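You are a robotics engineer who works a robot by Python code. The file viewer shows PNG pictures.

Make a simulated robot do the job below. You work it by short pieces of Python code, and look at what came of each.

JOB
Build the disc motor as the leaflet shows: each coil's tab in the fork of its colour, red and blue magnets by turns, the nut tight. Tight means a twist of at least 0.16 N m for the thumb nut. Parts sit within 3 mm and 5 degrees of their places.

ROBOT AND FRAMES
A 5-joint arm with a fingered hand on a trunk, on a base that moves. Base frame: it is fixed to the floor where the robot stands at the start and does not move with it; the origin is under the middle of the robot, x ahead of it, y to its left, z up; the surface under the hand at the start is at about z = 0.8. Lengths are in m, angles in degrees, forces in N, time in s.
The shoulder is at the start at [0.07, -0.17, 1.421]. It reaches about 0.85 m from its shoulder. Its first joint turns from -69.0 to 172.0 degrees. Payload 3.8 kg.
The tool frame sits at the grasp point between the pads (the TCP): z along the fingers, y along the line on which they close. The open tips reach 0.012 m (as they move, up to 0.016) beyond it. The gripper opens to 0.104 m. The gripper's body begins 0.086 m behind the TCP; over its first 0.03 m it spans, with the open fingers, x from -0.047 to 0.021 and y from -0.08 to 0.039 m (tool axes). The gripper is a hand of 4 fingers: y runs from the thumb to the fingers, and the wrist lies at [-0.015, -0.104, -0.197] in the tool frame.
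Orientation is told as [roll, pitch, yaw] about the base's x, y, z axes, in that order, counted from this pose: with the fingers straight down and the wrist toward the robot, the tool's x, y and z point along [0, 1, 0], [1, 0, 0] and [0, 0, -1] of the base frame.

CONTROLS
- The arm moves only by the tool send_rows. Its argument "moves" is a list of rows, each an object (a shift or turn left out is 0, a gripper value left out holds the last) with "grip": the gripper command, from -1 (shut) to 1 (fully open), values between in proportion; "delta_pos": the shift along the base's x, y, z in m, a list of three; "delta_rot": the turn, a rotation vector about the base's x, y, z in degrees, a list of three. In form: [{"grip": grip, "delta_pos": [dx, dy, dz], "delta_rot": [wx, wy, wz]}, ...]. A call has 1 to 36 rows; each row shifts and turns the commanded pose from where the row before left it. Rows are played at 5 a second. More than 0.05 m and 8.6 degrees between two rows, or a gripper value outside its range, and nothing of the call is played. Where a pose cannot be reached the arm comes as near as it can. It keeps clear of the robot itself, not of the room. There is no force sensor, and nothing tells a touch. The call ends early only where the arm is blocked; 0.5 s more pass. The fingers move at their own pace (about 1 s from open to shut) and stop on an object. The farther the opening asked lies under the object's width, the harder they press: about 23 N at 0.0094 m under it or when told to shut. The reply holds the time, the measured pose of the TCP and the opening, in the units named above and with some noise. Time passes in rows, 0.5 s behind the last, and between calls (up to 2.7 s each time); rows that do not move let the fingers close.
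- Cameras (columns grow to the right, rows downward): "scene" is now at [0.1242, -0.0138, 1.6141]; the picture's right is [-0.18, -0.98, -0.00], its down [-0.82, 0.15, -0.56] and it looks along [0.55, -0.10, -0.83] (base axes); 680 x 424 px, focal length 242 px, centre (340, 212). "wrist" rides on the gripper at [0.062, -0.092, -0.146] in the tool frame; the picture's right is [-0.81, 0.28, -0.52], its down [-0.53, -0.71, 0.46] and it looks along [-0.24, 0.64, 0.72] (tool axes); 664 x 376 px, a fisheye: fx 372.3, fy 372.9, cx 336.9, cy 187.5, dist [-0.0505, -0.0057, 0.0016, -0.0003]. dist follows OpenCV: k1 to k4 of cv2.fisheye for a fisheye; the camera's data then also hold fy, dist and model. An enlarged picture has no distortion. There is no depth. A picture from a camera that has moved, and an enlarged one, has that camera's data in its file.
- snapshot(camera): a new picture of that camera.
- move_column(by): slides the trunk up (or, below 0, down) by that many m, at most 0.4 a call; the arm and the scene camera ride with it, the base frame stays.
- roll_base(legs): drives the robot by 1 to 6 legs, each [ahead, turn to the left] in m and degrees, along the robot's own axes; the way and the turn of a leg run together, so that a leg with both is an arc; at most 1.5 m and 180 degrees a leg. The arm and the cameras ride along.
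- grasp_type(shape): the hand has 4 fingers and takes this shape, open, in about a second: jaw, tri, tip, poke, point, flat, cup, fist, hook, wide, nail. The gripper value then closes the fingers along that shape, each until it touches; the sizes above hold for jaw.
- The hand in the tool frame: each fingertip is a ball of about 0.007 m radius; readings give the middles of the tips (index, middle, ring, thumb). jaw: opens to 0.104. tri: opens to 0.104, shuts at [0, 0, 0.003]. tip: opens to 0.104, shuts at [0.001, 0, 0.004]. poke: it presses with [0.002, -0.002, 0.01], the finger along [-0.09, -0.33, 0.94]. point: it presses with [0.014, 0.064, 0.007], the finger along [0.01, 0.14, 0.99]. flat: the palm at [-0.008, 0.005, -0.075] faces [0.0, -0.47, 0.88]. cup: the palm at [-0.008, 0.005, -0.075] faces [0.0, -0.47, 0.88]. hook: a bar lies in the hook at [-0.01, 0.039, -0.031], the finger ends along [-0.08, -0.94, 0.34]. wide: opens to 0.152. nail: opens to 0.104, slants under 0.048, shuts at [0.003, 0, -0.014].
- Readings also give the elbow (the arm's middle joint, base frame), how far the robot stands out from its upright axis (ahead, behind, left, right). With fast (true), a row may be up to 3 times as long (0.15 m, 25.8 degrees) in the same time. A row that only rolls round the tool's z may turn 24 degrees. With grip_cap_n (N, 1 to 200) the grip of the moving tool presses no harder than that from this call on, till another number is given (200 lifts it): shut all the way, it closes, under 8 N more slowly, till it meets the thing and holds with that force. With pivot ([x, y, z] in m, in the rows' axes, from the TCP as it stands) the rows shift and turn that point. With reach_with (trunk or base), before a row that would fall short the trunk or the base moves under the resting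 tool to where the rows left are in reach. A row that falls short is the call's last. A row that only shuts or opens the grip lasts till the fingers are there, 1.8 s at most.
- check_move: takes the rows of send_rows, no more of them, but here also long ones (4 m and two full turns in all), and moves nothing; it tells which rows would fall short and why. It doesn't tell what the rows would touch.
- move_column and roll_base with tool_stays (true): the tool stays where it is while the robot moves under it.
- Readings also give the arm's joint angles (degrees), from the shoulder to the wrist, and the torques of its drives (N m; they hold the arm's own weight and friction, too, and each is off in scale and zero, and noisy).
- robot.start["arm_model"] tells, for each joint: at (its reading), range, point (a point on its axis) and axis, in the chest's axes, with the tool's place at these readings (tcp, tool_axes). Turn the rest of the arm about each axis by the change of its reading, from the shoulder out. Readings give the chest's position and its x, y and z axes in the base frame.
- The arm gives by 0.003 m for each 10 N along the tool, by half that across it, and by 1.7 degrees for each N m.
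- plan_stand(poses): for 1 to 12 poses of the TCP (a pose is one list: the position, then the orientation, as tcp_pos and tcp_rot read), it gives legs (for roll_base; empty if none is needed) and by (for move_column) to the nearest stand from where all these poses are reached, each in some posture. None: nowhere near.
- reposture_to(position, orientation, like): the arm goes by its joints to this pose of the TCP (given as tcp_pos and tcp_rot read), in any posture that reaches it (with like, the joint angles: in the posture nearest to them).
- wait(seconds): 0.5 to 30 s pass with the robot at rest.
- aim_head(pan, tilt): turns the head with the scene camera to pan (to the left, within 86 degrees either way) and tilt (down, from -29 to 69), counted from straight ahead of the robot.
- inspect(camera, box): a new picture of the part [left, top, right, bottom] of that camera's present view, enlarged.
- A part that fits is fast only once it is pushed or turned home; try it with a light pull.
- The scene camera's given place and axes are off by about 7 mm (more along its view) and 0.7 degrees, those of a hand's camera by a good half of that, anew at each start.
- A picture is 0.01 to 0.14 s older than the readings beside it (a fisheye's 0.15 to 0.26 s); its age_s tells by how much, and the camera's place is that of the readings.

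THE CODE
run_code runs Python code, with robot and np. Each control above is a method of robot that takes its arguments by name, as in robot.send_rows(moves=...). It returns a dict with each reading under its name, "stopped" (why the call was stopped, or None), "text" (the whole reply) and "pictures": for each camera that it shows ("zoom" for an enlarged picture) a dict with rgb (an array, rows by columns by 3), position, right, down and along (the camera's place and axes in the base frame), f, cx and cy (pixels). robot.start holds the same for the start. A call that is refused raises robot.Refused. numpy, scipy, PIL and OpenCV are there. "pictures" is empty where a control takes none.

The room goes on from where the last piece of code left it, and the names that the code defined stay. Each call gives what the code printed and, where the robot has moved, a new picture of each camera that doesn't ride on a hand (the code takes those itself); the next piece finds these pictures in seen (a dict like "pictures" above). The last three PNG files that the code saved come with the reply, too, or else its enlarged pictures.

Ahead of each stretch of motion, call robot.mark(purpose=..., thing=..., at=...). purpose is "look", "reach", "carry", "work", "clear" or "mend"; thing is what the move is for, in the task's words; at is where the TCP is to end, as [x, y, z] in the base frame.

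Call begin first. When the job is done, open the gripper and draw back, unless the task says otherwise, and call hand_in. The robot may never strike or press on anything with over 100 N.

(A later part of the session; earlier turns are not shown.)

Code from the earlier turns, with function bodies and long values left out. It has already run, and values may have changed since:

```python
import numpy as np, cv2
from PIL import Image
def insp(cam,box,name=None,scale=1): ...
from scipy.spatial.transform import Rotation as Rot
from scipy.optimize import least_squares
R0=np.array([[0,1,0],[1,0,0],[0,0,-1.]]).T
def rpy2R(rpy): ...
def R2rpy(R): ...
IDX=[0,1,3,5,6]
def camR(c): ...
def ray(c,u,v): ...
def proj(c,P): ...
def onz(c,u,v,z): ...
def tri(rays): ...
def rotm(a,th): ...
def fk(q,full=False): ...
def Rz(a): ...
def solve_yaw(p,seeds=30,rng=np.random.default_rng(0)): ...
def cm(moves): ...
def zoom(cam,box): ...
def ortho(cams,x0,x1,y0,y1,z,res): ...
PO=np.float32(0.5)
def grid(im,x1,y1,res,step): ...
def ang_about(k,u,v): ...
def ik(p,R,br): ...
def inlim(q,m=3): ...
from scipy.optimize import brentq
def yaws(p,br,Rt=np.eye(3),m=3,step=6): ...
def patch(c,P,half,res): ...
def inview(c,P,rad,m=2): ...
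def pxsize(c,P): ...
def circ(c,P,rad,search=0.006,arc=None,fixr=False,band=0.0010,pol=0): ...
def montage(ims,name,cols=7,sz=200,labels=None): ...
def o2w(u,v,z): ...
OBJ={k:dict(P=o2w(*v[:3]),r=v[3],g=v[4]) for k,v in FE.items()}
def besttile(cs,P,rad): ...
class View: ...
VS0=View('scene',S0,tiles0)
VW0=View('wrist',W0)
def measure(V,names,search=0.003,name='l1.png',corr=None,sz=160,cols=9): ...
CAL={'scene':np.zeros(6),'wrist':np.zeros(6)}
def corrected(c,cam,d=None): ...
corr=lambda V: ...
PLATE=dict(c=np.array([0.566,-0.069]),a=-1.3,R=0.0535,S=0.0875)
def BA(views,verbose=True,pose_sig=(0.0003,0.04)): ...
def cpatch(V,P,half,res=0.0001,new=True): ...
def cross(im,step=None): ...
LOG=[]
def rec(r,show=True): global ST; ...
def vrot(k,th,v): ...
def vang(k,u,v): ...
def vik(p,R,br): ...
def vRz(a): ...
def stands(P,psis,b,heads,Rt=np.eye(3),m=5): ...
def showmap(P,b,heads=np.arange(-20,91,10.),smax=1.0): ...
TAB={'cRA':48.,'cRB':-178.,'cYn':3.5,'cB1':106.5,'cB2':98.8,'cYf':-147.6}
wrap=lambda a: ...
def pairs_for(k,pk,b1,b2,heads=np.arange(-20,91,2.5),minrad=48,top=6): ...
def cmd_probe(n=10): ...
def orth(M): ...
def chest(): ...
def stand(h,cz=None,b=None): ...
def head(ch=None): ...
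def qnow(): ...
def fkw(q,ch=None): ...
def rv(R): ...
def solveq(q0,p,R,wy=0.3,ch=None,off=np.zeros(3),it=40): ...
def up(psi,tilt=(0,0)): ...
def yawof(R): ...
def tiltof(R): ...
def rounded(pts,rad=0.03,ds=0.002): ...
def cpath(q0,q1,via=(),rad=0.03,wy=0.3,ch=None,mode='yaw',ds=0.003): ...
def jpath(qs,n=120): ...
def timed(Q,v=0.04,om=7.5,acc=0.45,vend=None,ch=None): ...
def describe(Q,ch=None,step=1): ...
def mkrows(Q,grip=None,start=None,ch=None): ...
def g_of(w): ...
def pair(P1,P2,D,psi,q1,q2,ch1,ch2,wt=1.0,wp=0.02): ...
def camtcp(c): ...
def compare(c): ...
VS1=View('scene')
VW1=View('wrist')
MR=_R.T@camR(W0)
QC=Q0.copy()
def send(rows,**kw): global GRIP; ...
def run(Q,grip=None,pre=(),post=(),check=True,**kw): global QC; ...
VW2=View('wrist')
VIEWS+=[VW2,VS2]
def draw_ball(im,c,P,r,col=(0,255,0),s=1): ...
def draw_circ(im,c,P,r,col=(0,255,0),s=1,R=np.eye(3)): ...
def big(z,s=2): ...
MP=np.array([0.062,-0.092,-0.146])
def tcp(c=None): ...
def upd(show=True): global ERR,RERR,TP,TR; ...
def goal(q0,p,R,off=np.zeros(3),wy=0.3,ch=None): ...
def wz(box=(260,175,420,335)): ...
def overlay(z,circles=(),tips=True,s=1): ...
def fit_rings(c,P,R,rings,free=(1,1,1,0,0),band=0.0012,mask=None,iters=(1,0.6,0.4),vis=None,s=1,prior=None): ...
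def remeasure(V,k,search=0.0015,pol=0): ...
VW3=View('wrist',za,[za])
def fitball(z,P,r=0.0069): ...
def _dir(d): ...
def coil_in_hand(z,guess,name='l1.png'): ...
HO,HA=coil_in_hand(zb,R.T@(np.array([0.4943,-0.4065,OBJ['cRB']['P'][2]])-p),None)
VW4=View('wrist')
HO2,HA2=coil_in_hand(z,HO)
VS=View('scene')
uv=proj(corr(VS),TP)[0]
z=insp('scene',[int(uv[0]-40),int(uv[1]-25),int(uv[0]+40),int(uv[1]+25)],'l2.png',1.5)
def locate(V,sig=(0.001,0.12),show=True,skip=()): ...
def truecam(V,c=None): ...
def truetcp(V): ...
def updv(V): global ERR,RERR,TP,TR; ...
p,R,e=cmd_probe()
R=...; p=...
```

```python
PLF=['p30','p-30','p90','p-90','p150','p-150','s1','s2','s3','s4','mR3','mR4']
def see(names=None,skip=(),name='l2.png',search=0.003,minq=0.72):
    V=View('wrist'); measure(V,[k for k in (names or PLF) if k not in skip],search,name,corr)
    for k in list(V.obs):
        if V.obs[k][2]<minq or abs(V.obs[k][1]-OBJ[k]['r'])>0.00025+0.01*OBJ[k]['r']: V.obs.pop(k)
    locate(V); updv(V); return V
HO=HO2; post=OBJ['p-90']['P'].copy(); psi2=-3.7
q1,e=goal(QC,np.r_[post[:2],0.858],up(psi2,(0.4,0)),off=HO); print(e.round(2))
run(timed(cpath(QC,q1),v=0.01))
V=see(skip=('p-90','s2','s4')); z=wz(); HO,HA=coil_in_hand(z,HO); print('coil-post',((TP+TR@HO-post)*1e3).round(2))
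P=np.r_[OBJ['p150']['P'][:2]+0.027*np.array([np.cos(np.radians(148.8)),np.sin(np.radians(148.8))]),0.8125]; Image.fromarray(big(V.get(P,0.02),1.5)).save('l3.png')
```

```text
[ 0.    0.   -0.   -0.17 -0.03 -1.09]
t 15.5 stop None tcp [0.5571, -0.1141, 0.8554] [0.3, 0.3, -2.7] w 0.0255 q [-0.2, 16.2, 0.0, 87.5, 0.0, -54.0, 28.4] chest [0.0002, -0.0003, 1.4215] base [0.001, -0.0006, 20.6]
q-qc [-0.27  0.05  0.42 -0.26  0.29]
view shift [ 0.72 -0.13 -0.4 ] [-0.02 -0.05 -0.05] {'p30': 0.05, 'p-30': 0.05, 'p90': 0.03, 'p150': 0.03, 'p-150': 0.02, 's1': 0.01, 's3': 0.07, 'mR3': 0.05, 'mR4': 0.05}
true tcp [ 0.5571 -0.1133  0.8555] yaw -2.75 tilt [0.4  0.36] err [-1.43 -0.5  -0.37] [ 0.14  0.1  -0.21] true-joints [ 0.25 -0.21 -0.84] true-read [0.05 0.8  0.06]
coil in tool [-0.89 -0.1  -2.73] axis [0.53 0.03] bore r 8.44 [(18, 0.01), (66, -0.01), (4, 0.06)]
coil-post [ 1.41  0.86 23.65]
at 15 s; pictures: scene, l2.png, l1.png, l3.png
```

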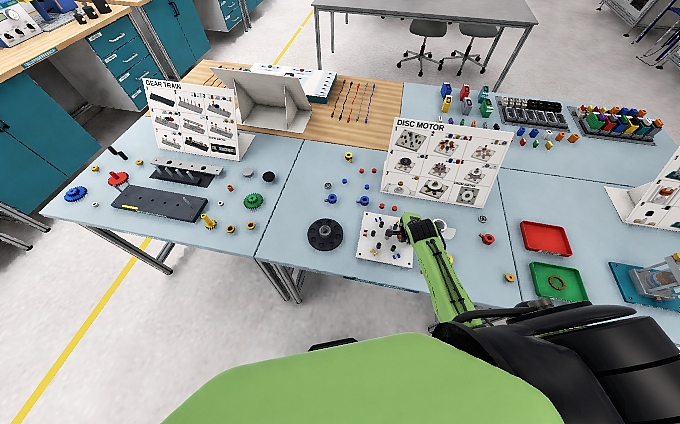

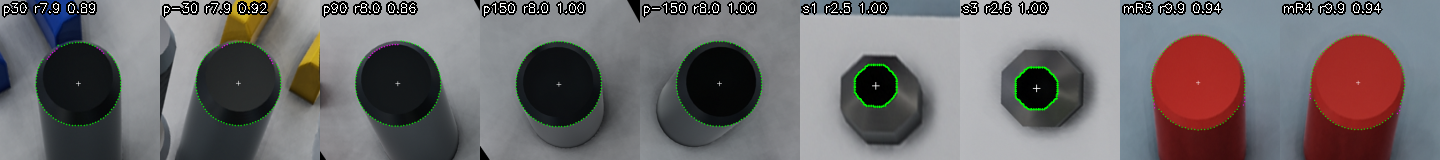

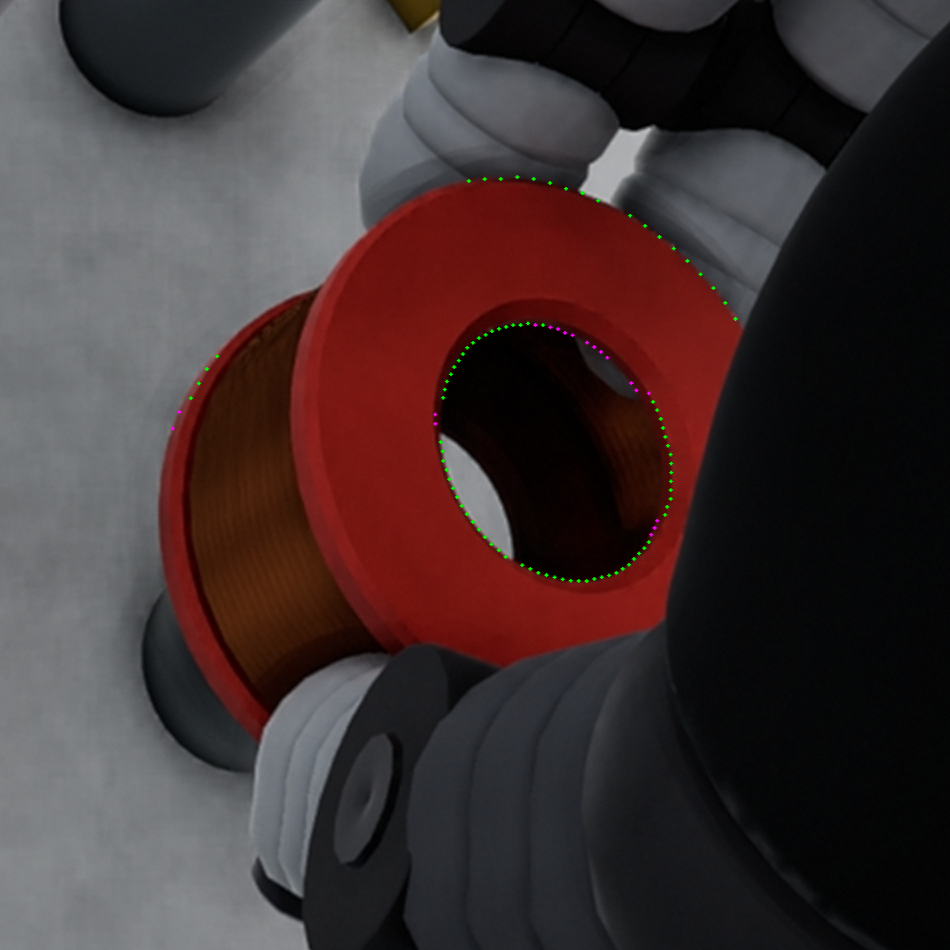

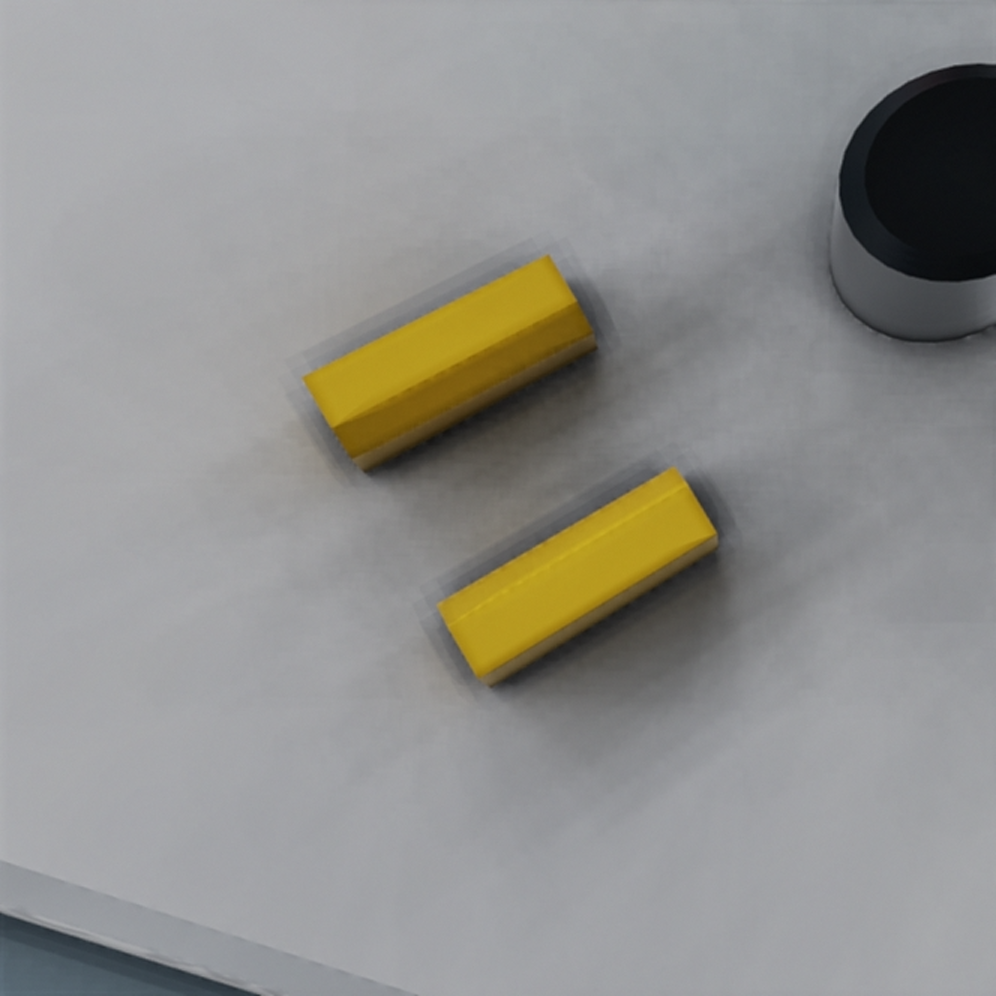

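```python
ERR=ERR*np.array([0.75,0.75,1])
q1,e=goal(QC,np.r_[post[:2],0.8305],up(-3.5,(0.4,0)),off=HO); print(e.round(2)); pe=fkw(q1)[0]; p0=fkw(QC)[0]
Q=timed(cpath(QC,q1,via=[np.r_[pe[:2],p0[2]-0.002]],rad=0.002,ds=0.0005),v=0.005); describe(Q)
run(Q)
V=see(skip=('p-90','s2','s4')); z=wz(); HO2,HA2=coil_in_hand(z,HO); print('coil-post',((TP+TR@HO2-post)*1e3).round(2)); print(ST['fingertips'],ST['joint torques'],LOG[-2]['joint torques'])
def sview(P,name,w_=80,s=1.5):
    VS=View('scene'); uv=proj(corr(VS),np.array(P))[0]; return insp('scene',[int(uv[0]-w_/2),int(uv[1]-w_*0.31),int(uv[0]+w_/2),int(uv[1]+w_*0.31)],name,s)
sview(post,'l3.png')
```

```text
[ 0.    0.   -0.   -0.3  -0.04 -1.97]
0 [ 0.559 -0.113  0.856] yaw -2.5 [0.3 0.2] [  0.  16.  87. -54.  28.]
1 [ 0.558 -0.113  0.855] yaw -2.5 [0.3 0.2] [ -0.  16.  87. -54.  28.]
2 [ 0.557 -0.114  0.852] yaw -2.3 [0.3 0.1] [ -0.  16.  87. -53.  28.]
3 [ 0.557 -0.114  0.847] yaw -2.1 [0.4 0.1] [ -0.  16.  85. -52.  28.]
4 [ 0.557 -0.114  0.842] yaw -1.9 [0.4 0.1] [  0.  16.  84. -51.  27.]
5 [ 0.557 -0.114  0.837] yaw -1.7 [0.4 0.1] [  0.  16.  83. -50.  27.]
6 [ 0.557 -0.114  0.833] yaw -1.5 [0.4 0.1] [  1.  15.  82. -49.  27.]
7 [ 0.557 -0.114  0.829] yaw -1.4 [0.4 0.1] [  1.  15.  81. -48.  27.]
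8 [ 0.557 -0.114  0.828] yaw -1.3 [0.4 0.1] [  1.  15.  81. -48.  26.]
t 17.2 stop None tcp [0.5565, -0.1147, 0.8303] [0.2, 0.3, -1.4] w 0.0245 q [0.5, 15.4, 0.0, 81.6, 0.0, -48.3, 26.6] chest [-0.0018, -0.0012, 1.42] base [0.001, -0.0006, 20.6]
q-qc [-0.22  0.13  0.76 -0.34  0.15]
view shift [-0.64 -0.24 -0.32] [-0.07  0.1  -0.  ] {'p30': 0.05, 'p-30': 0.07, 'p90': 0.01, 'p150': 0.02, 'p-150': 0.04, 's1': 0.07, 'mR3': 0.07, 'mR4': 0.07}
true tcp [ 0.5559 -0.1136  0.8299] yaw -1.35 tilt [0.37 0.29] err [0.6  1.02 2.83] [ 0.15 -0.03 -0.01] true-joints [ 0.37  1.04 -0.2 ] true-read [-0.65  1.09 -0.42]
coil in tool [-0.68 -0.37 -2.73] axis [-0.85 -0.55] bore r 8.91 [(19, 0.04), (34, 0.04), (10, 0.15)]
coil-post [-0.14  0.77 -1.93]
[[0.0078, 0.0177, 0.0039], [-0.0078, 0.0194, 0.0047], [-0.0249, -0.004, -0.066], [0.0013, -0.0224, 0.0034]] [9.29, 0.98, -0.62, 4.22, 0.11, 0.82, -0.02] [10.16, 3.4, -0.71, 5.42, 0.09, 0.83, -0.1]
at 17 s; pictures: scene, l2.png, l1.png, l3.png
```

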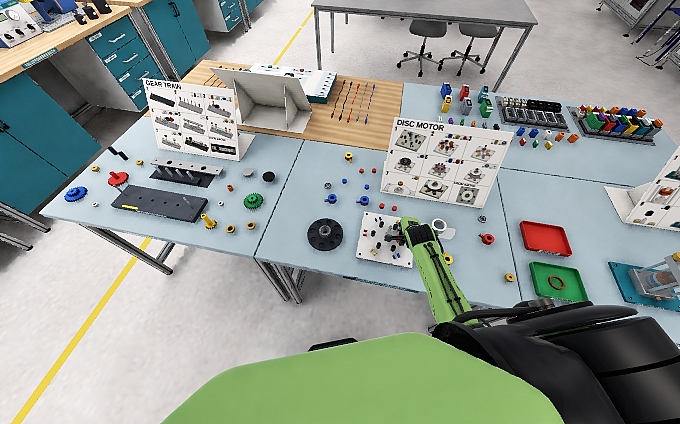

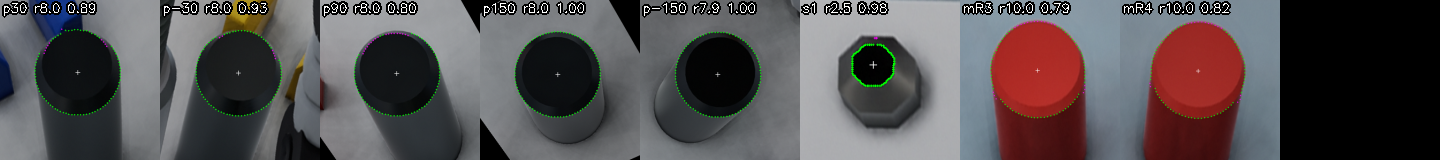

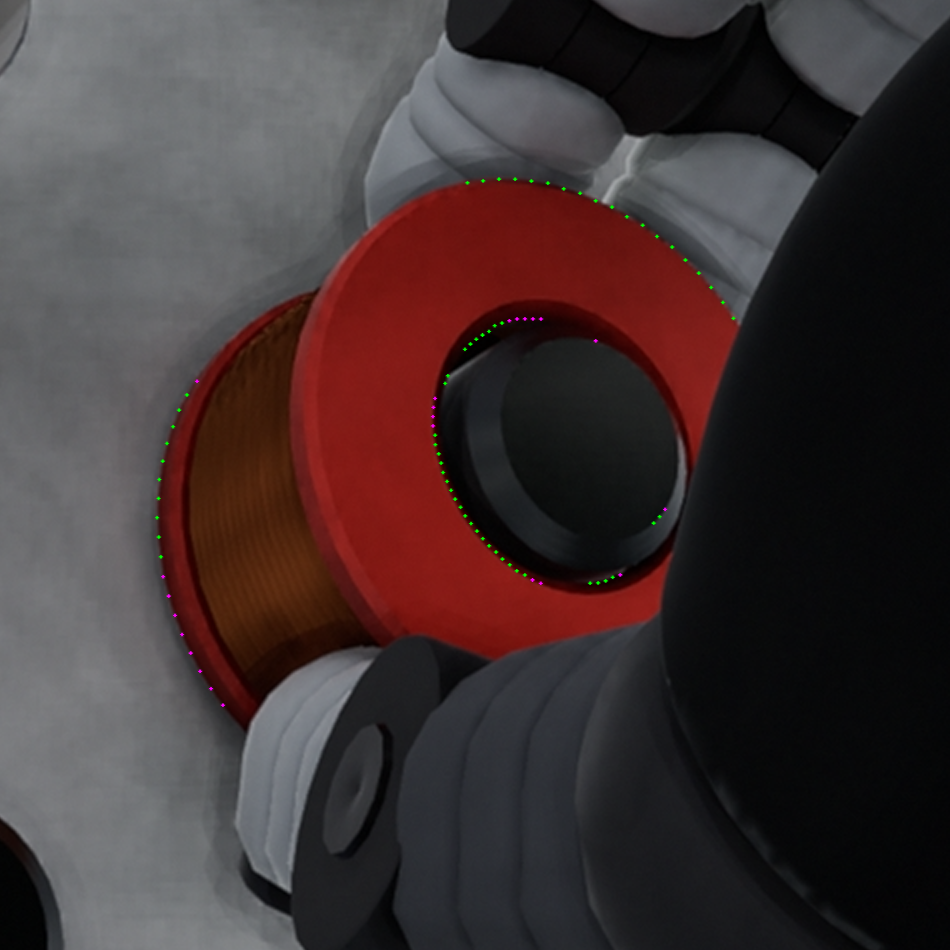

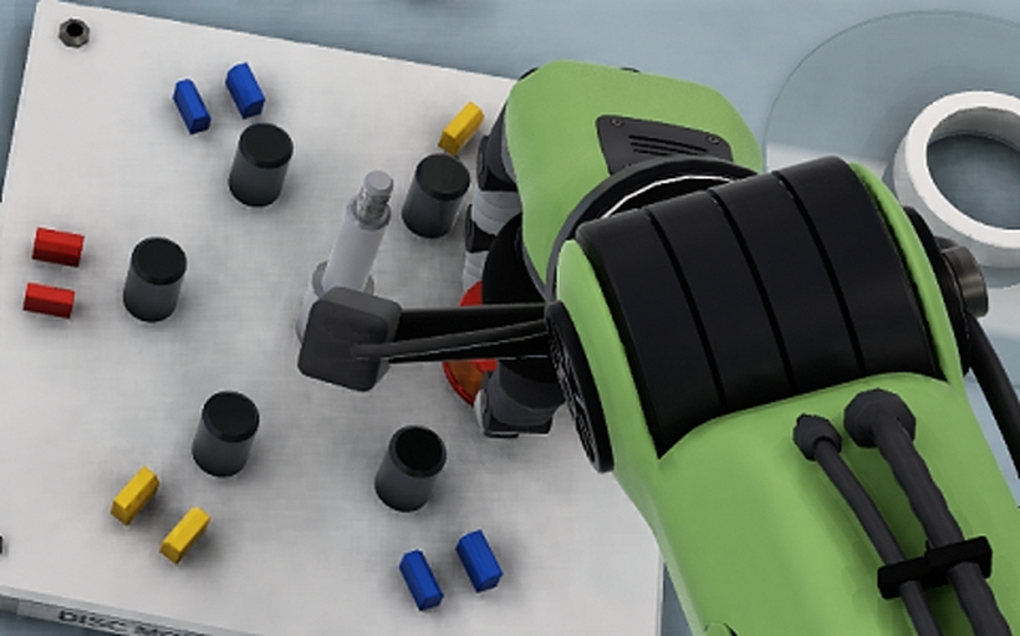

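```python
print(ST['chest axes'],ST['trunk travel left (down, up)'])
def Ppick(k): return OBJ[k]['P']-[0,0,0.003]
def Pplace(pk): return OBJ[pk]['P']-[0,0,0.005]
def Dof(k,pk): return wrap(float(pk[1:])+PLATE['a']-TAB[k])
def tryp(k,pk,psi,ch1,ch2,b1=0,b2=0):
    try: a,tl,qq=pair(Ppick(k),Pplace(pk),Dof(k,pk),psi,b1,b2,ch1,ch2)
    except Exception as ex: return None
    return a,tl,qq
for k,pk,psi,H1 in (('cRA','p90',-55,(20.6,)),('cYn','p-30',-60,None),('cB1','p30',12,None)):
  for cz in (1.36,1.39,1.42,1.45):
    for h in (42,46,50,54,58):
        r=tryp(k,pk,psi,stand(H1[0] if H1 else h,cz),stand(h,cz))
        if r and np.abs(r[1]).max()<4: print(k,cz,h,round(r[0],1),r[1].round(1),r[2][0].round(),r[2][1].round())
```

```text
[[0.9359, 0.3522, 0.0009], [-0.3522, 0.9359, 0.0003], [-0.0007, -0.0006, 1.0]] [-0.873, 0.067]
cRA 1.36 54 -72.0 [ 1.3 -0.1] [ 23.  38.  40. -60.  78.] [-17.  37. 101. -84.  96.]
cRA 1.36 58 -64.2 [-1.3  0. ] [ 17.  39.  46. -57.  75.] [-25.  42. 103. -78. 100.]
cRA 1.39 54 -66.0 [ 3.1 -0.1] [ 28.  37.  25. -47.  71.] [-17.  36.  95. -75.  91.]
cRA 1.39 58 -61.5 [ 0.9 -0. ] [ 23.  37.  32. -46.  70.] [-24.  40.  97. -71.  96.]
cYn 1.36 46 -27.3 [0.8 0. ] [-58.  64.  98. -47. 127.] [ -1.  35.  85. -94. 105.]
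cYn 1.36 50 -38.1 [-3.8 -0. ] [-58.  60.  98. -58. 136.] [  -1.   36.   80. -101.  116.]
cYn 1.39 42 1.3 [ 3.7 -0.1] [-50.  58.  86. -21.  91.] [ -5.  33.  84. -73.  80.]
cYn 1.39 46 -21.9 [2.7 0. ] [-52.  56.  90. -39. 114.] [ -2.  33.  80. -85. 102.]
cYn 1.39 50 -37.9 [-1.7 -0. ] [-52.  53.  92. -53. 127.] [  0.  34.  74. -94. 116.]
cYn 1.42 42 24.5 [-0.  -2.1] [-43.  51.  72.   1.  63.] [ -9.  32.  80. -53.  62.]
cYn 1.42 50 -36.0 [0.6 0. ] [-46.  48.  84. -46. 120.] [  1.  33.  68. -87. 115.]
cYn 1.45 50 -29.9 [3.1 0.1] [-42.  45.  75. -36. 110.] [  1.  31.  63. -77. 110.]
cYn 1.45 54 -52.0 [-3.3 -0.2] [-39.  41.  75. -56. 127.] [  9.  31.  48. -86. 127.]
cB1 1.36 50 9.4 [ 1.6 -0. ] [ 25.  22.  53. -50.  36.] [   3.   33.   81. -100.  112.]
cB1 1.36 54 10.8 [-2.7  0. ] [ 18.  26.  59. -48.  42.] [  -1.   35.   82. -100.  115.]
cB1 1.39 50 9.8 [ 3.3 -0. ] [ 30.  21.  40. -43.  34.] [  4.  31.  75. -93. 112.]
cB1 1.39 54 10.7 [-0.7  0. ] [ 22.  25.  49. -42.  40.] [  0.  34.  76. -94. 115.]
cB1 1.42 54 10.9 [1.4 0. ] [ 29.  23.  32. -33.  37.] [  1.  32.  69. -88. 115.]
cB1 1.42 58 12.6 [-2.4  0. ] [ 20.  27.  41. -32.  42.] [ -3.  34.  70. -88. 118.]
at 17 s; pictures: none, as the robot has not moved
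```

```python
def vertical(dz,v=0.03,wy=0.3):
    p,R=fkw(QC); q,e=solveq(QC,p+[0,0,dz],R,wy); return q
k='cRA'; pk='p90'
for cz in (1.35,1.36,1.37,1.38):
    for h in (54,56,58): r=tryp(k,pk,-66,stand(head(),cz),stand(h,cz)); print(cz,h,round(r[0],1),r[1].round(1),r[2][0].round(),r[2][1].round())
CZn=1.365; dzc=CZn-chest()[0][2]
a,tl,(qa,qb)=tryp(k,pk,-66,stand(head(),CZn),stand(56,CZn)); print(a,tl)
# the arm takes its grasp posture at the present trunk height; the trunk then brings it down
p0=fkw(QC)[0]; pe=fkw(qa)[0]; print(pe,dzc)
Q=timed(cpath(QC,qa,via=[p0+[0,0,0.075],pe+[-0.02,0.03,0.02]],rad=0.04)); describe(Q,step=2)
```

```text
1.35 54 -73.1 [ 0.7 -0. ] [ 21.  39.  44. -63.  80.] [-17.  38. 103. -87.  97.]
1.35 56 -68.4 [-0.9  0. ] [ 18.  39.  47. -61.  78.] [-21.  41. 104. -83.  99.]
1.35 58 -64.6 [-2.1  0. ] [ 16.  40.  50. -59.  76.] [-26.  43. 105. -80. 101.]
1.36 54 -72.1 [ 1.3 -0. ] [ 23.  38.  40. -60.  78.] [-17.  37. 101. -85.  96.]
1.36 56 -67.8 [-0.1  0. ] [ 20.  39.  44. -58.  77.] [-21.  40. 102. -81.  98.]
1.36 58 -64.2 [-1.3  0. ] [ 17.  39.  46. -57.  75.] [-25.  42. 103. -78. 100.]
1.37 54 -70.6 [ 2.  -0.1] [ 24.  38.  36. -56.  76.] [-17.  37.  99. -82.  95.]
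1.37 56 -66.9 [ 0.6 -0. ] [ 21.  38.  39. -55.  75.] [-21.  39. 100. -79.  97.]
1.37 58 -63.7 [-0.6  0. ] [ 19.  38.  42. -54.  74.] [-25.  42. 101. -76.  99.]
1.38 54 -68.7 [ 2.6 -0.1] [ 26.  37.  31. -52.  74.] [-17.  36.  97. -79.  93.]
1.38 56 -65.6 [ 1.3 -0. ] [ 23.  37.  35. -51.  73.] [-21.  38.  98. -76.  95.]
1.38 58 -62.8 [ 0.2 -0. ] [ 21.  38.  37. -50.  72.] [-24.  41.  99. -74.  98.]
-67.3632727480679 [ 0.23251406 -0.00699197]
[ 0.62059465 -0.43600335  0.87131972] -0.05499999999999994
0 [ 0.555 -0.115  0.827] yaw -1.3 [0.4 0.1] [  1.  15.  81. -48.  26.]
2 [ 0.555 -0.115  0.865] yaw -2.9 [0.3 0. ] [ -0.  17.  90. -56.  29.]
4 [ 0.564 -0.169  0.9  ] yaw -14.8 [ 0.2 -0.1] [ -1.  24.  95. -64.  42.]
6 [ 0.575 -0.241  0.897] yaw -29.4 [-0.1 -0.2] [ -1.  30.  90. -66.  57.]
8 [ 0.585 -0.307  0.895] yaw -43.9 [-0.6 -0.4] [  1.  35.  82. -68.  68.]
10 [ 0.595 -0.372  0.892] yaw -58.5 [-1.4 -0.6] [  6.  38.  70. -69.  77.]
12 [ 0.612 -0.423  0.879] yaw -67.0 [-0.6 -0.3] [ 16.  38.  51. -62.  78.]
14 [ 0.621 -0.436  0.871] yaw -67.4 [0.2 0. ] [ 21.  38.  42. -57.  76.]
at 17 s; pictures: none, as the robot has not moved
```

```python
robot.mark(purpose='clear',thing='red coil',at=(TP+[0,0,0.04]).tolist())
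send([{'grip':g_of(0.050)}])
robot.mark(purpose='reach',thing='second red coil',at=Ppick(k).tolist())
rows=mkrows(Q); 
for i,r_ in enumerate(rows):
    if i>=3: r_['grip']=g_of(0.056)
assert cm(rows).startswith('every'); send(rows); QC=Q[-1].copy(); print('q-qc',(qnow()-QC).round(2),ST['chest axes'])
```

```text
t 18.6 stop None tcp [0.5559, -0.1137, 0.8276] [0.2, 0.4, -1.3] w 0.0493 q [0.6, 15.3, 0.0, 81.1, 0.0, -48.1, 26.6] chest [-0.0006, -0.0003, 1.421] base [0.001, -0.0006, 20.6]
t 21.9 stop None tcp [0.6222, -0.4356, 0.8717] [0.0, 0.4, -67.4] w 0.0563 q [20.6, 38.3, 0.0, 41.3, 0.0, -56.6, 75.8] chest [-0.0008, -0.0004, 1.421] base [0.001, -0.0006, 20.6]
q-qc [ 0.07  0.01 -0.23  0.09 -0.04] [[0.9358, 0.3524, 0.0002], [-0.3524, 0.9358, 0.0003], [-0.0001, -0.0004, 1.0]]
at 22 s; pictures: scene
```

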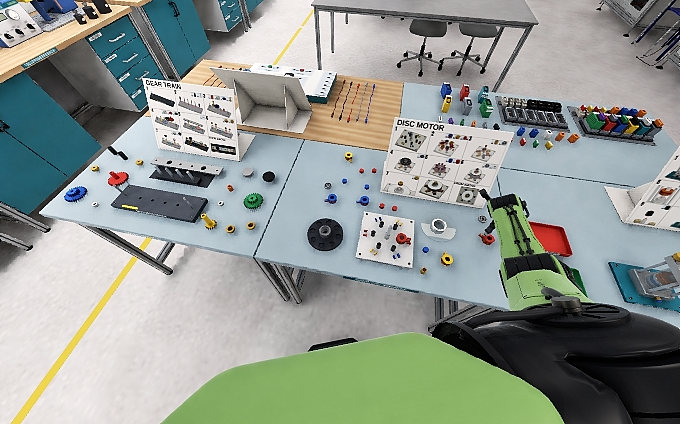

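```python
VS=View('scene'); measure(VS,['p30','p-30','p90','p150','p-150','s1','s2','s3','s4','cB1','cB2','cYn','cYf','mR1','mB1','bL','spacer','mB3'],0.002,None,corr); locate(VS)
def tpatch(V,P,half,res=0.0001):
    P=np.array(P,float); uv=proj(truecam(V),P)[0]; Pg=onz(V.base,uv[0],uv[1],P[2]); c=V.get(Pg,half*0.9)
    if c is None: c=V.get(Pg,half*0.4)
    if c is None: return np.zeros((10,10,3),np.uint8)
    return patch(truecam(V,c),P,half,res)
i1=cross(tpatch(VS,np.r_[OBJ['p-90']['P'][:2],0.8205],0.045),100)
V=see(['cRA','bR','ring','nut'],name='l2.png'); 
i2=cross(tpatch(V,OBJ['cRA']['P']-[0,0,0.011],0.045),100); montage([i1,i2],'l1.png',2,700)
Image.fromarray(V.base['rgb']).resize((1328,752),Image.LANCZOS).save('l3.png')
```

```text
view shift [ 0.06  0.02 -0.09] [-0.01 -0.01  0.  ] {'p30': 0.01, 'p-30': 0.06, 'p90': 0.05, 'p150': 0.06, 'p-150': 0.12, 's1': 0.08, 's2': 0.04, 's3': 0.11, 's4': 0.09, 'cB1': 0.18, 'cB2': 0.18, 'cYn': 0.13, 'cYf': 0.01, 'mR1': 0.07, 'mB1': 0.13, 'bL': 0.0, 'spacer': 0.08, 'mB3': 0.12}
view shift [-0.23  1.43 -1.54] [ 0.07 -0.   -0.04] {'cRA': 0.07, 'bR': 0.04}
true tcp [ 0.6217 -0.4343  0.8704] yaw -67.36 tilt [0.35 0.04] err [ 0.36  0.9  -1.67] [ 0.1   0.   -0.01] true-joints [ 0.78  1.58 -1.29] true-read [-0.49  1.32 -1.34]
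at 22 s; pictures: l2.png, l1.png, l3.png
```

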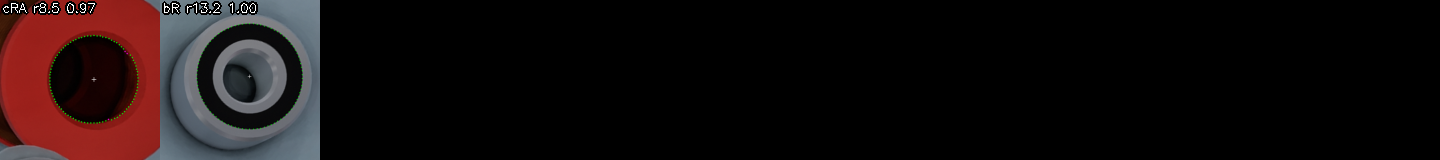

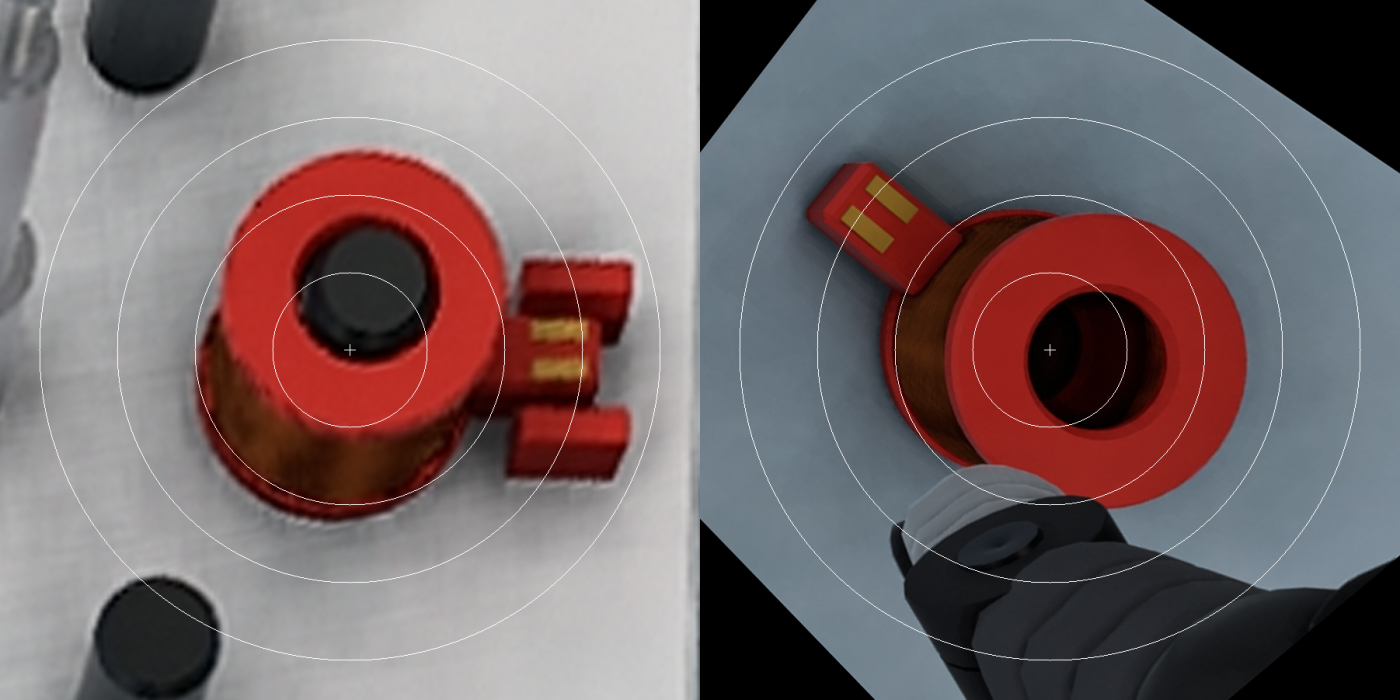

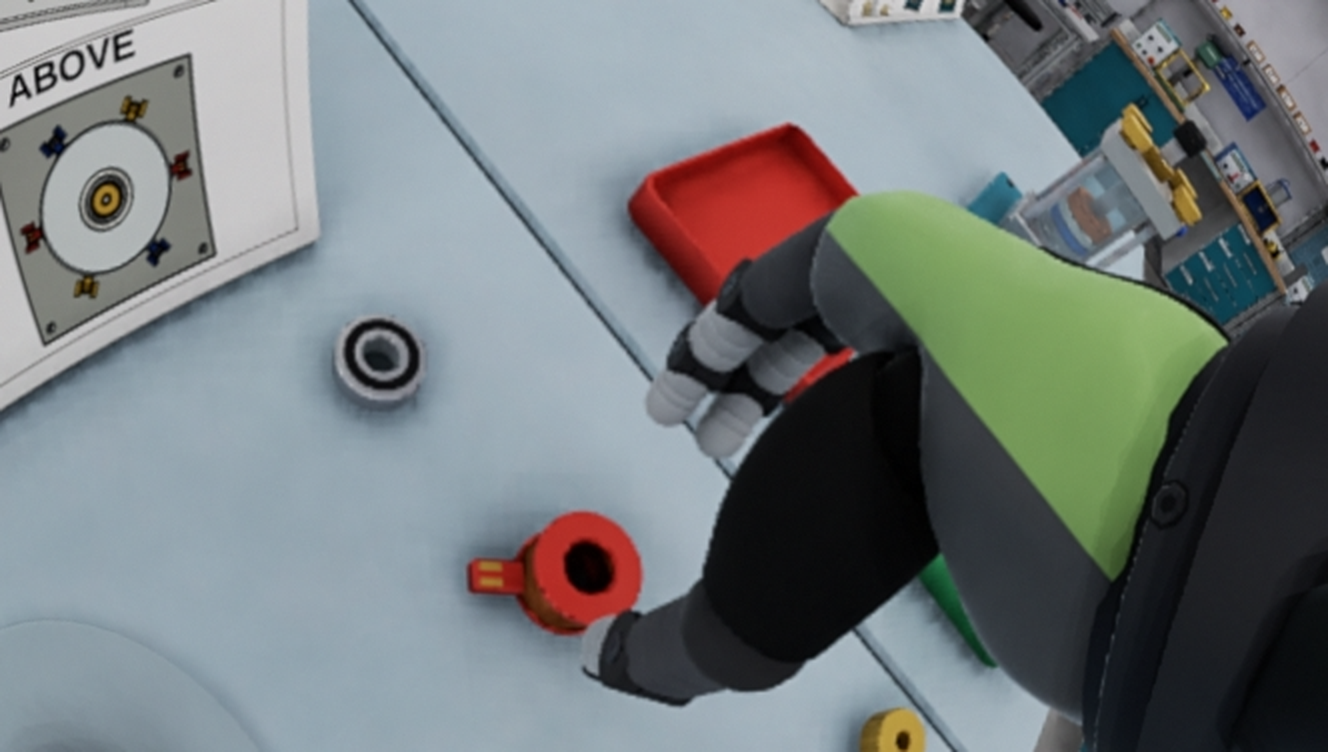

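```python
def tabfit(c,P,R,az,rng=12,hs=(-0.0108,),rs=(0,)):
    """azimuth (about R[:,2], from R[:,0]) of the two gold strips; P is the bore's centre"""
    F=cv2.GaussianBlur(c['rgb'].astype(np.float32),(0,0),0.8); best=(-1,)
    ins=np.array([(r_,s*(0.0025+t)) for r_ in np.arange(0.025,0.0311,0.0005) for s in (1,-1) for t in (-0.0009,0,0.0009)])
    out=np.array([(r_,t) for r_ in np.arange(0.025,0.0311,0.0005) for t in (-0.0009,0,0.0009)]+[(r_,s*(0.0025+t)) for r_ in (0.0236,0.024,0.032,0.0324) for s in (1,-1) for t in (-0.0009,0,0.0009)])
    def samp(L,a,h,dr):
        X=np.c_[L[:,0]+dr,L[:,1],np.full(len(L),h)]@Rz(a).T@R.T+P; uv=proj(c,X).astype(np.float32)-PO; return cv2.remap(F,uv[None,:,0],uv[None,:,1],cv2.INTER_LINEAR)[0]
    for h in hs:
      for dr in rs:
        for a in np.arange(az-rng,az+rng,0.25):
            A=samp(ins,a,h,dr); B=samp(out,a,h,dr); s=np.linalg.norm(A.mean(0)-B.mean(0))/(np.linalg.norm(A.std(0))+np.linalg.norm(B.std(0))+6)
            if s>best[0]: best=(s,a,h,dr)
    return tuple(round(float(b),4) for b in best)
P=OBJ['cRA']['P']; hs=np.arange(-0.0125,-0.009,0.0004)
print(tabfit(truecam(V,besttile(V.tiles,P-[0,0,.011],0.035)),P,np.eye(3),50,hs=hs))
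for kk in ('cRA','cYn','cB1','cB2','cYf'):
    for Vv in (VS0,VS1,VW0,VW1):
        P=OBJ[kk]['P']; T=P+[0.028*np.cos(np.radians(TAB[kk])),0.028*np.sin(np.radians(TAB[kk])),-0.011]; c=besttile(Vv.tiles,T,0.006)
        if c is not None: print(kk,Vv.cam,tabfit(truecam(Vv,c),P,np.eye(3),TAB[kk]))
def column(by):
    r=rec(robot.move_column(by=float(by))); assert not r['stopped'],r['stopped']; print('q-qc',(qnow()-QC).round(2)); return r
column(Ppick(k)[2]-TP[2])
send([{'grip':-1}]); print(ST['fingertips']); upd()
```

```text
(2.9757, 51.5, -0.0109, 0.0)
cRA scene (0.9974, 53.25, -0.0108, 0.0)
cRA scene (1.0138, 53.75, -0.0108, 0.0)
cRA wrist (0.7866, 58.0, -0.0108, 0.0)
cRA wrist (2.2771, 53.0, -0.0108, 0.0)
cYn scene (0.3679, 10.0, -0.0108, 0.0)
cYn scene (0.334, 5.75, -0.0108, 0.0)
cYn wrist (0.3486, 3.0, -0.0108, 0.0)
cYn wrist (0.5977, 4.5, -0.0108, 0.0)
cB1 scene (1.2863, 110.25, -0.0108, 0.0)
cB1 scene (1.3122, 110.0, -0.0108, 0.0)
cB1 wrist (0.5077, 116.75, -0.0108, 0.0)
cB2 scene (1.3832, 103.05, -0.0108, 0.0)
cB2 scene (1.5054, 103.3, -0.0108, 0.0)
cB2 wrist (0.4261, 110.55, -0.0108, 0.0)
cB2 wrist (0.7296, 109.3, -0.0108, 0.0)
cYf scene (0.8166, -147.6, -0.0108, 0.0)
cYf scene (0.9998, -147.6, -0.0108, 0.0)
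cYf wrist (0.5257, -145.35, -0.0108, 0.0)
t 23.1 stop None tcp [0.622, -0.4362, 0.8178] [0.0, 0.3, -67.4] w 0.0563 q [20.4, 38.4, 0.0, 41.7, 0.0, -56.7, 75.9] chest [0.0001, -0.0007, 1.3655] base [0.001, -0.0006, 20.6]
q-qc [-0.13  0.11  0.17 -0.01  0.06]
t 25.0 stop None tcp [0.6216, -0.4371, 0.8161] [0.0, 0.3, -67.4] w 0.0243 q [20.4, 38.3, 0.0, 41.6, 0.0, -56.7, 75.9] chest [0.0004, -0.0007, 1.3655] base [0.001, -0.0006, 20.6]
[[0.0093, 0.0179, 0.0038], [-0.0093, 0.0194, 0.0038], [-0.0249, -0.0068, -0.0614], [0.0009, -0.0222, 0.0038]]
tcp [ 0.6231 -0.4356  0.8166] yaw -67.31 tilt [0.1 0.1] err [ 0.73 -0.03  0.25] [-0.1  -0.16  0.04]
at 25 s; pictures: scene
```

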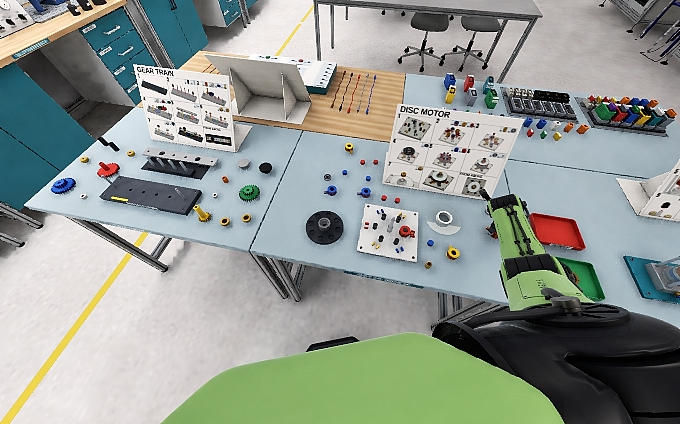

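```python
P=OBJ['cRA']['P']; T=P+[0.028*np.cos(np.radians(50)),0.028*np.sin(np.radians(50)),-0.012]
for h in (-0.0115,-0.012,-0.0125,-0.013,-0.0135):
    print(h,[tabfit(truecam(Vv,besttile(Vv.tiles,T,0.006)),P,np.eye(3),50,hs=(h,),rs=np.arange(-0.003,0.0011,0.00025)) for Vv in (V,VW0,VS0)])
V5=see(['bR','ring'],name=None)
z=wz((215,175,395,355)); HO,HA=coil_in_hand(z,TR.T@(OBJ['cRA']['P']-TP))
```

```text
-0.0115 [(3.0239, 51.25, -0.0115, -0.0002), (2.1377, 52.0, -0.0115, -0.001), (1.1075, 52.25, -0.0115, -0.0005)]
-0.012 [(2.9835, 51.0, -0.012, -0.0002), (2.1307, 51.25, -0.012, -0.0007), (1.1065, 51.25, -0.012, -0.0005)]
-0.0125 [(3.0172, 50.75, -0.0125, -0.0005), (2.126, 50.5, -0.0125, -0.0007), (1.106, 50.5, -0.0125, -0.0002)]
-0.013 [(3.0138, 50.5, -0.013, -0.0007), (2.1247, 50.0, -0.013, -0.0005), (1.0948, 49.75, -0.013, -0.0002)]
-0.0135 [(2.9697, 50.25, -0.0135, -0.0007), (2.1142, 49.25, -0.0135, -0.0002), (1.0822, 48.75, -0.0135, -0.0002)]
view shift [-1.32 -0.   -0.52] [ 0.01  0.05 -0.03] {'bR': 0.03}
true tcp [ 0.6216 -0.4355  0.8161] yaw -67.34 tilt [0.12 0.06] err [-0.77 -0.   -0.27] [-0.1  -0.11  0.01] true-joints [-0.02  0.36  0.15] true-read [0.01 1.55 0.03]
coil in tool [-2.61  0.06 -2.99] axis [-0.19  1.37] bore r 8.42 [(14, 0.06), (66, -0.01), (7, 0.06)]
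at 25 s; pictures: l1.png
```

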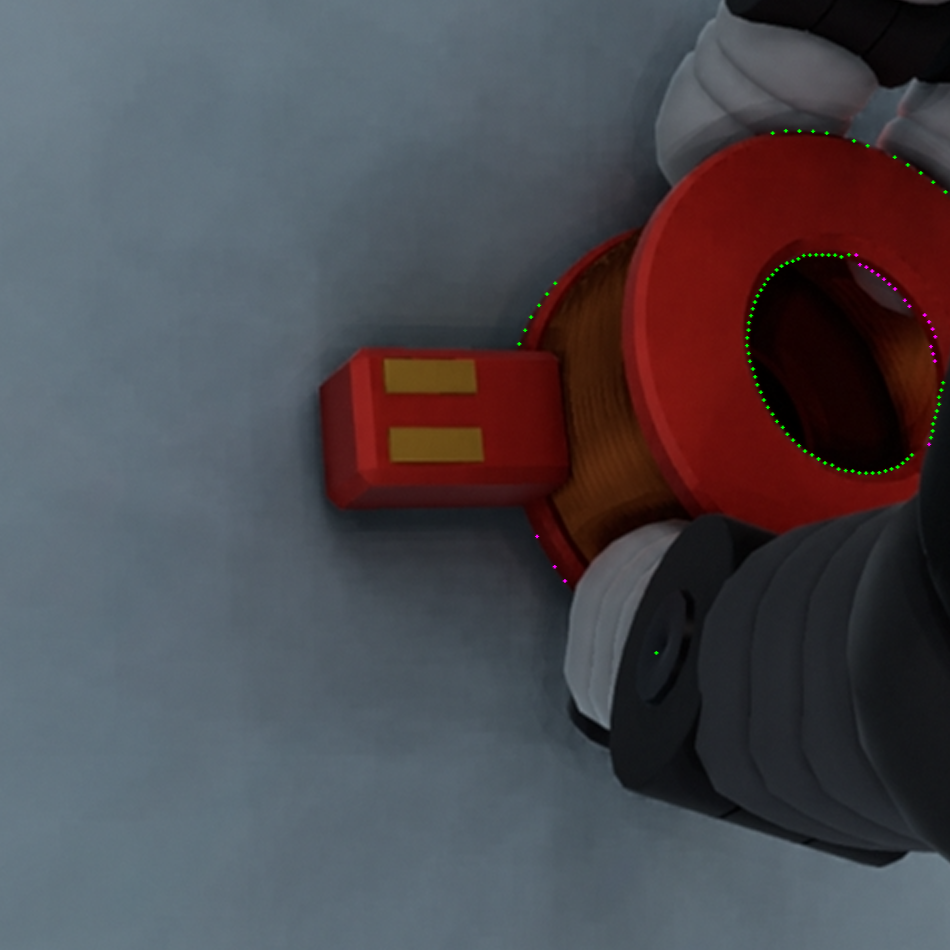

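```python
def tab_in_hand(z,o,guess):
    c=corrected(z,'wrist'); p,R=camtcp(z); Ru=R@R0.T   # level frame that turns with the hand
    r=tabfit(c,p+R@o,Ru,guess,rng=15,hs=(-0.0123,),rs=np.arange(-0.002,0.0011,0.0005)); print('tab in hand',r); return r[1]
def circum():
    F=np.array(ST['fingertips'])[[0,1,3],:2]; s=least_squares(lambda x:np.hypot(*(F-x[:2]).T)-x[2],[0,0,0.02]).x; return s
TH=tab_in_hand(z,HO,50.8-yawof(TR)); print(TH+yawof(TR),circum()*1e3)
for kk in ('cYn','cB1','cB2','cYf'):
    L=[]
    for Vv in (VS0,VS1,VW0,VW1):
        P=OBJ[kk]['P']; T=P+[0.028*np.cos(np.radians(TAB[kk])),0.028*np.sin(np.radians(TAB[kk])),-0.012]; c=besttile(Vv.tiles,T,0.006)
        if c is not None: L.append(tabfit(truecam(Vv,c),P,np.eye(3),TAB[kk],hs=(-0.0123,),rs=(-0.0005,))[:2])
    print(kk,L)
def resid(P,R,off,ch,br=0): return ik(ch[1].T@(P-R@off-ch[0]),ch[1].T@R,br)
psi2=wrap(90+PLATE['a']-TH); post=OBJ['p90']['P'].copy(); Pseat=np.r_[post[:2],0.8320]
for h in range(50,64,2): q,r_=resid(Pseat+[0,0,0.003],up(psi2),HO,stand(h)); print(h,round(psi2,1),q.round(),round(r_,2),round(resid(Pseat+[0,0,0.025],up(psi2),HO,stand(h))[1],2))
```

```text
tab in hand (3.653, 119.3926, -0.0123, -0.0005)
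52.04995365541423 [-1.56482873 -0.75387628 21.5873019 ]
cYn [(0.8963, 4.5), (1.0688, 4.5), (1.424, 3.75), (2.1166, 4.0)]
cB1 [(1.5358, 108.0), (1.3902, 107.75), (0.8186, 113.75)]
cB2 [(1.1008, 101.8), (1.6383, 101.3), (0.7133, 107.3), (1.7246, 101.55)]
cYf [(1.1907, -146.35), (1.1072, -146.1), (1.1566, -145.6)]
50 -30.6 [-12.  30.  99. -84.  88.] 7.27 5.07
52 -30.6 [-14.  33. 100. -84.  91.] 5.07 2.64
54 -30.6 [-17.  36. 101. -84.  95.] 2.85 0.19
56 -30.6 [-19.  38. 101. -84.  99.] 0.64 -2.26
58 -30.6 [-22.  41. 101. -83. 103.] -1.55 -4.68
60 -30.6 [-25.  44. 102. -82. 107.] -3.69 -7.05
62 -30.6 [-28.  46. 102. -81. 112.] -5.77 -9.33
at 25 s; pictures: none, as the robot has not moved
```

```python
HO=np.array([-0.0019,-0.0007,-0.0042])
Phov=np.r_[post[:2],0.859]
h2=brentq(lambda h:resid(Phov,up(psi2),HO,stand(h))[1],45,65); ch2=stand(h2); qv,_=resid(Phov,up(psi2),HO,ch2); print(h2,qv)
qt,e=solveq(qv,np.r_[post[:2],0.94],up(psi2),0.3,ch2,HO); print(qt,e.round(1))
p0=fkw(QC)[0]; pe=fkw(qt)[0]
Q=timed(cpath(QC,qt,via=[p0+[-0.005,0.003,0.06]],rad=0.04,mode='joint')); describe(Q,step=2)
robot.mark(purpose='carry',thing='second red coil',at=(Pseat-[0,0,0.004]).tolist())
run(Q)
def turn(h,ahead=0):
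    r=rec(robot.roll_base(legs=[[ahead,float(h-head())]])); assert not r['stopped'],r['stopped']; print('heading',round(head(),2),'q-qc',(qnow()-QC).round(2)); return r
turn(h2)
ERR=np.array([0,0,-0.0007]); RERR=np.eye(3)
q1,e=goal(qv,Phov+[0,0,0.001],up(psi2),off=HO); print(e.round(2))
Q=timed(cpath(QC,q1,mode='joint'),v=0.03,vend=0.008); run(Q)
```

```text
53.93477248731522 [-17.64089571  38.84189337 104.85425175 -87.59091671  96.59959512]
[ -15.47447432   43.79422257  116.94108806 -106.30729453  100.34613848] [-0.  -0.   0.   5.9 -0.7  5.7]
0 [ 0.622 -0.436  0.816] yaw -67.4 [ 0.3 -0. ] [ 21.  38.  42. -57.  76.]
2 [ 0.62  -0.434  0.844] yaw -71.0 [-1.  -0.6] [ 18.  40.  51. -66.  80.]
4 [ 0.595 -0.416  0.884] yaw -75.0 [-4.1 -1.1] [ 10.  42.  70. -82.  87.]
6 [ 0.549 -0.381  0.903] yaw -73.7 [-6.3 -1. ] [ -1.  43.  90. -92.  93.]
8 [ 0.491 -0.337  0.925] yaw -70.9 [-6.6 -0.7] [ -12.   44.  109. -102.   99.]
10 [ 0.463 -0.316  0.936] yaw -69.6 [-5.9 -0.7] [ -15.   44.  117. -106.  100.]
t 27.5 stop None tcp [0.4621, -0.3175, 0.9351] [-0.7, -6.0, -69.6] w 0.0242 q [-15.8, 43.9, 0.0, 116.9, 0.0, -106.2, 100.7] chest [0.0005, -0.0006, 1.3655] base [0.001, -0.0006, 20.6]
q-qc [-0.33  0.11 -0.04  0.11  0.35]
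t 29.8 stop None tcp [0.5599, -0.0148, 0.9353] [-0.8, -5.9, -36.8] w 0.0233 q [-15.6, 43.8, 0.0, 116.8, 0.0, -106.1, 100.6] chest [0.0005, -0.0003, 1.3655] base [-0.0016, -0.0009, 53.7]
heading 53.47 q-qc [-0.13  0.01 -0.14  0.21  0.25]
[ 0.    0.   -0.   -0.16 -0.   -0.12]
t 31.7 stop None tcp [0.5596, -0.0125, 0.8573] [-0.1, 0.1, -30.9] w 0.0234 q [-17.1, 38.6, 0.0, 104.7, 0.0, -88.0, 96.0] chest [0.0005, -0.0005, 1.3655] base [-0.0016, -0.0009, 53.7]
q-qc [ 0.1  -0.04 -0.41 -0.19  0.17]
at 32 s; pictures: scene
```

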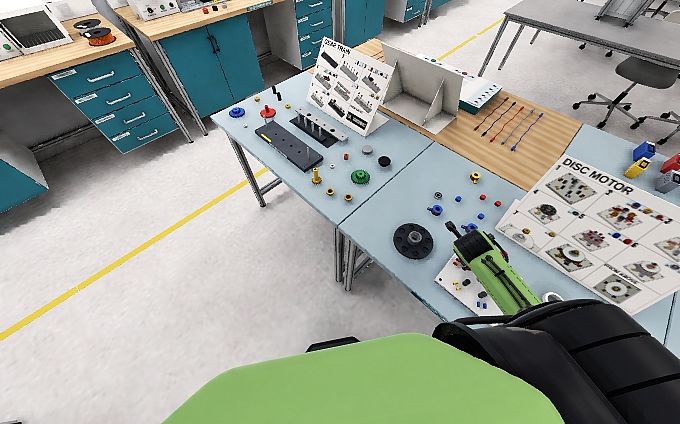

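```python
V=see(['p30','p-30','p150','p-150','s1','s2','s3','s4','mR3','mR4','cB2','cB1','mB2','mB1','bL'])
z=wz((215,175,395,355)); HO2,HA=coil_in_hand(z,HO); TH=tab_in_hand(z,HO2,TH); print('circum',circum()*1e3)
print('coil-post',((TP+TR@HO2-post)*1e3).round(2),'tab-fork',round(wrap(TH+yawof(TR)-90-PLATE['a']),2))
Image.fromarray(V.base['rgb']).resize((1328,752),Image.LANCZOS).save('l3.png')
```

```text
view shift [-0.31  0.45  1.78] [ 0.03 -0.03  0.02] {'p150': 0.04, 'p-150': 0.02, 's1': 0.08, 'mR3': 0.02, 'mR4': 0.11, 'cB2': 0.12, 'cB1': 0.05, 'mB2': 0.01}
true tcp [ 0.5599 -0.0097  0.858 ] yaw -30.91 tilt [ 0.06 -0.13] err [0.52 0.11 1.54] [-0.19 -0.01 -0.44] true-joints [0.19 2.19 2.86] true-read [0.26 2.78 0.73]
coil in tool [-1.61 -1.29 -4.2 ] axis [0.79 1.66] bore r 8.35 [(16, 0.03), (61, -0.06), (6, 0.17)]
tab in hand (2.9926, 118.6426, -0.0123, -0.001)
circum [-1.85842939 -1.78731988 21.44277321]
coil-post [ 0.14  0.55 27.69] tab-fork -1.07
at 32 s; pictures: l2.png, l1.png, l3.png
```

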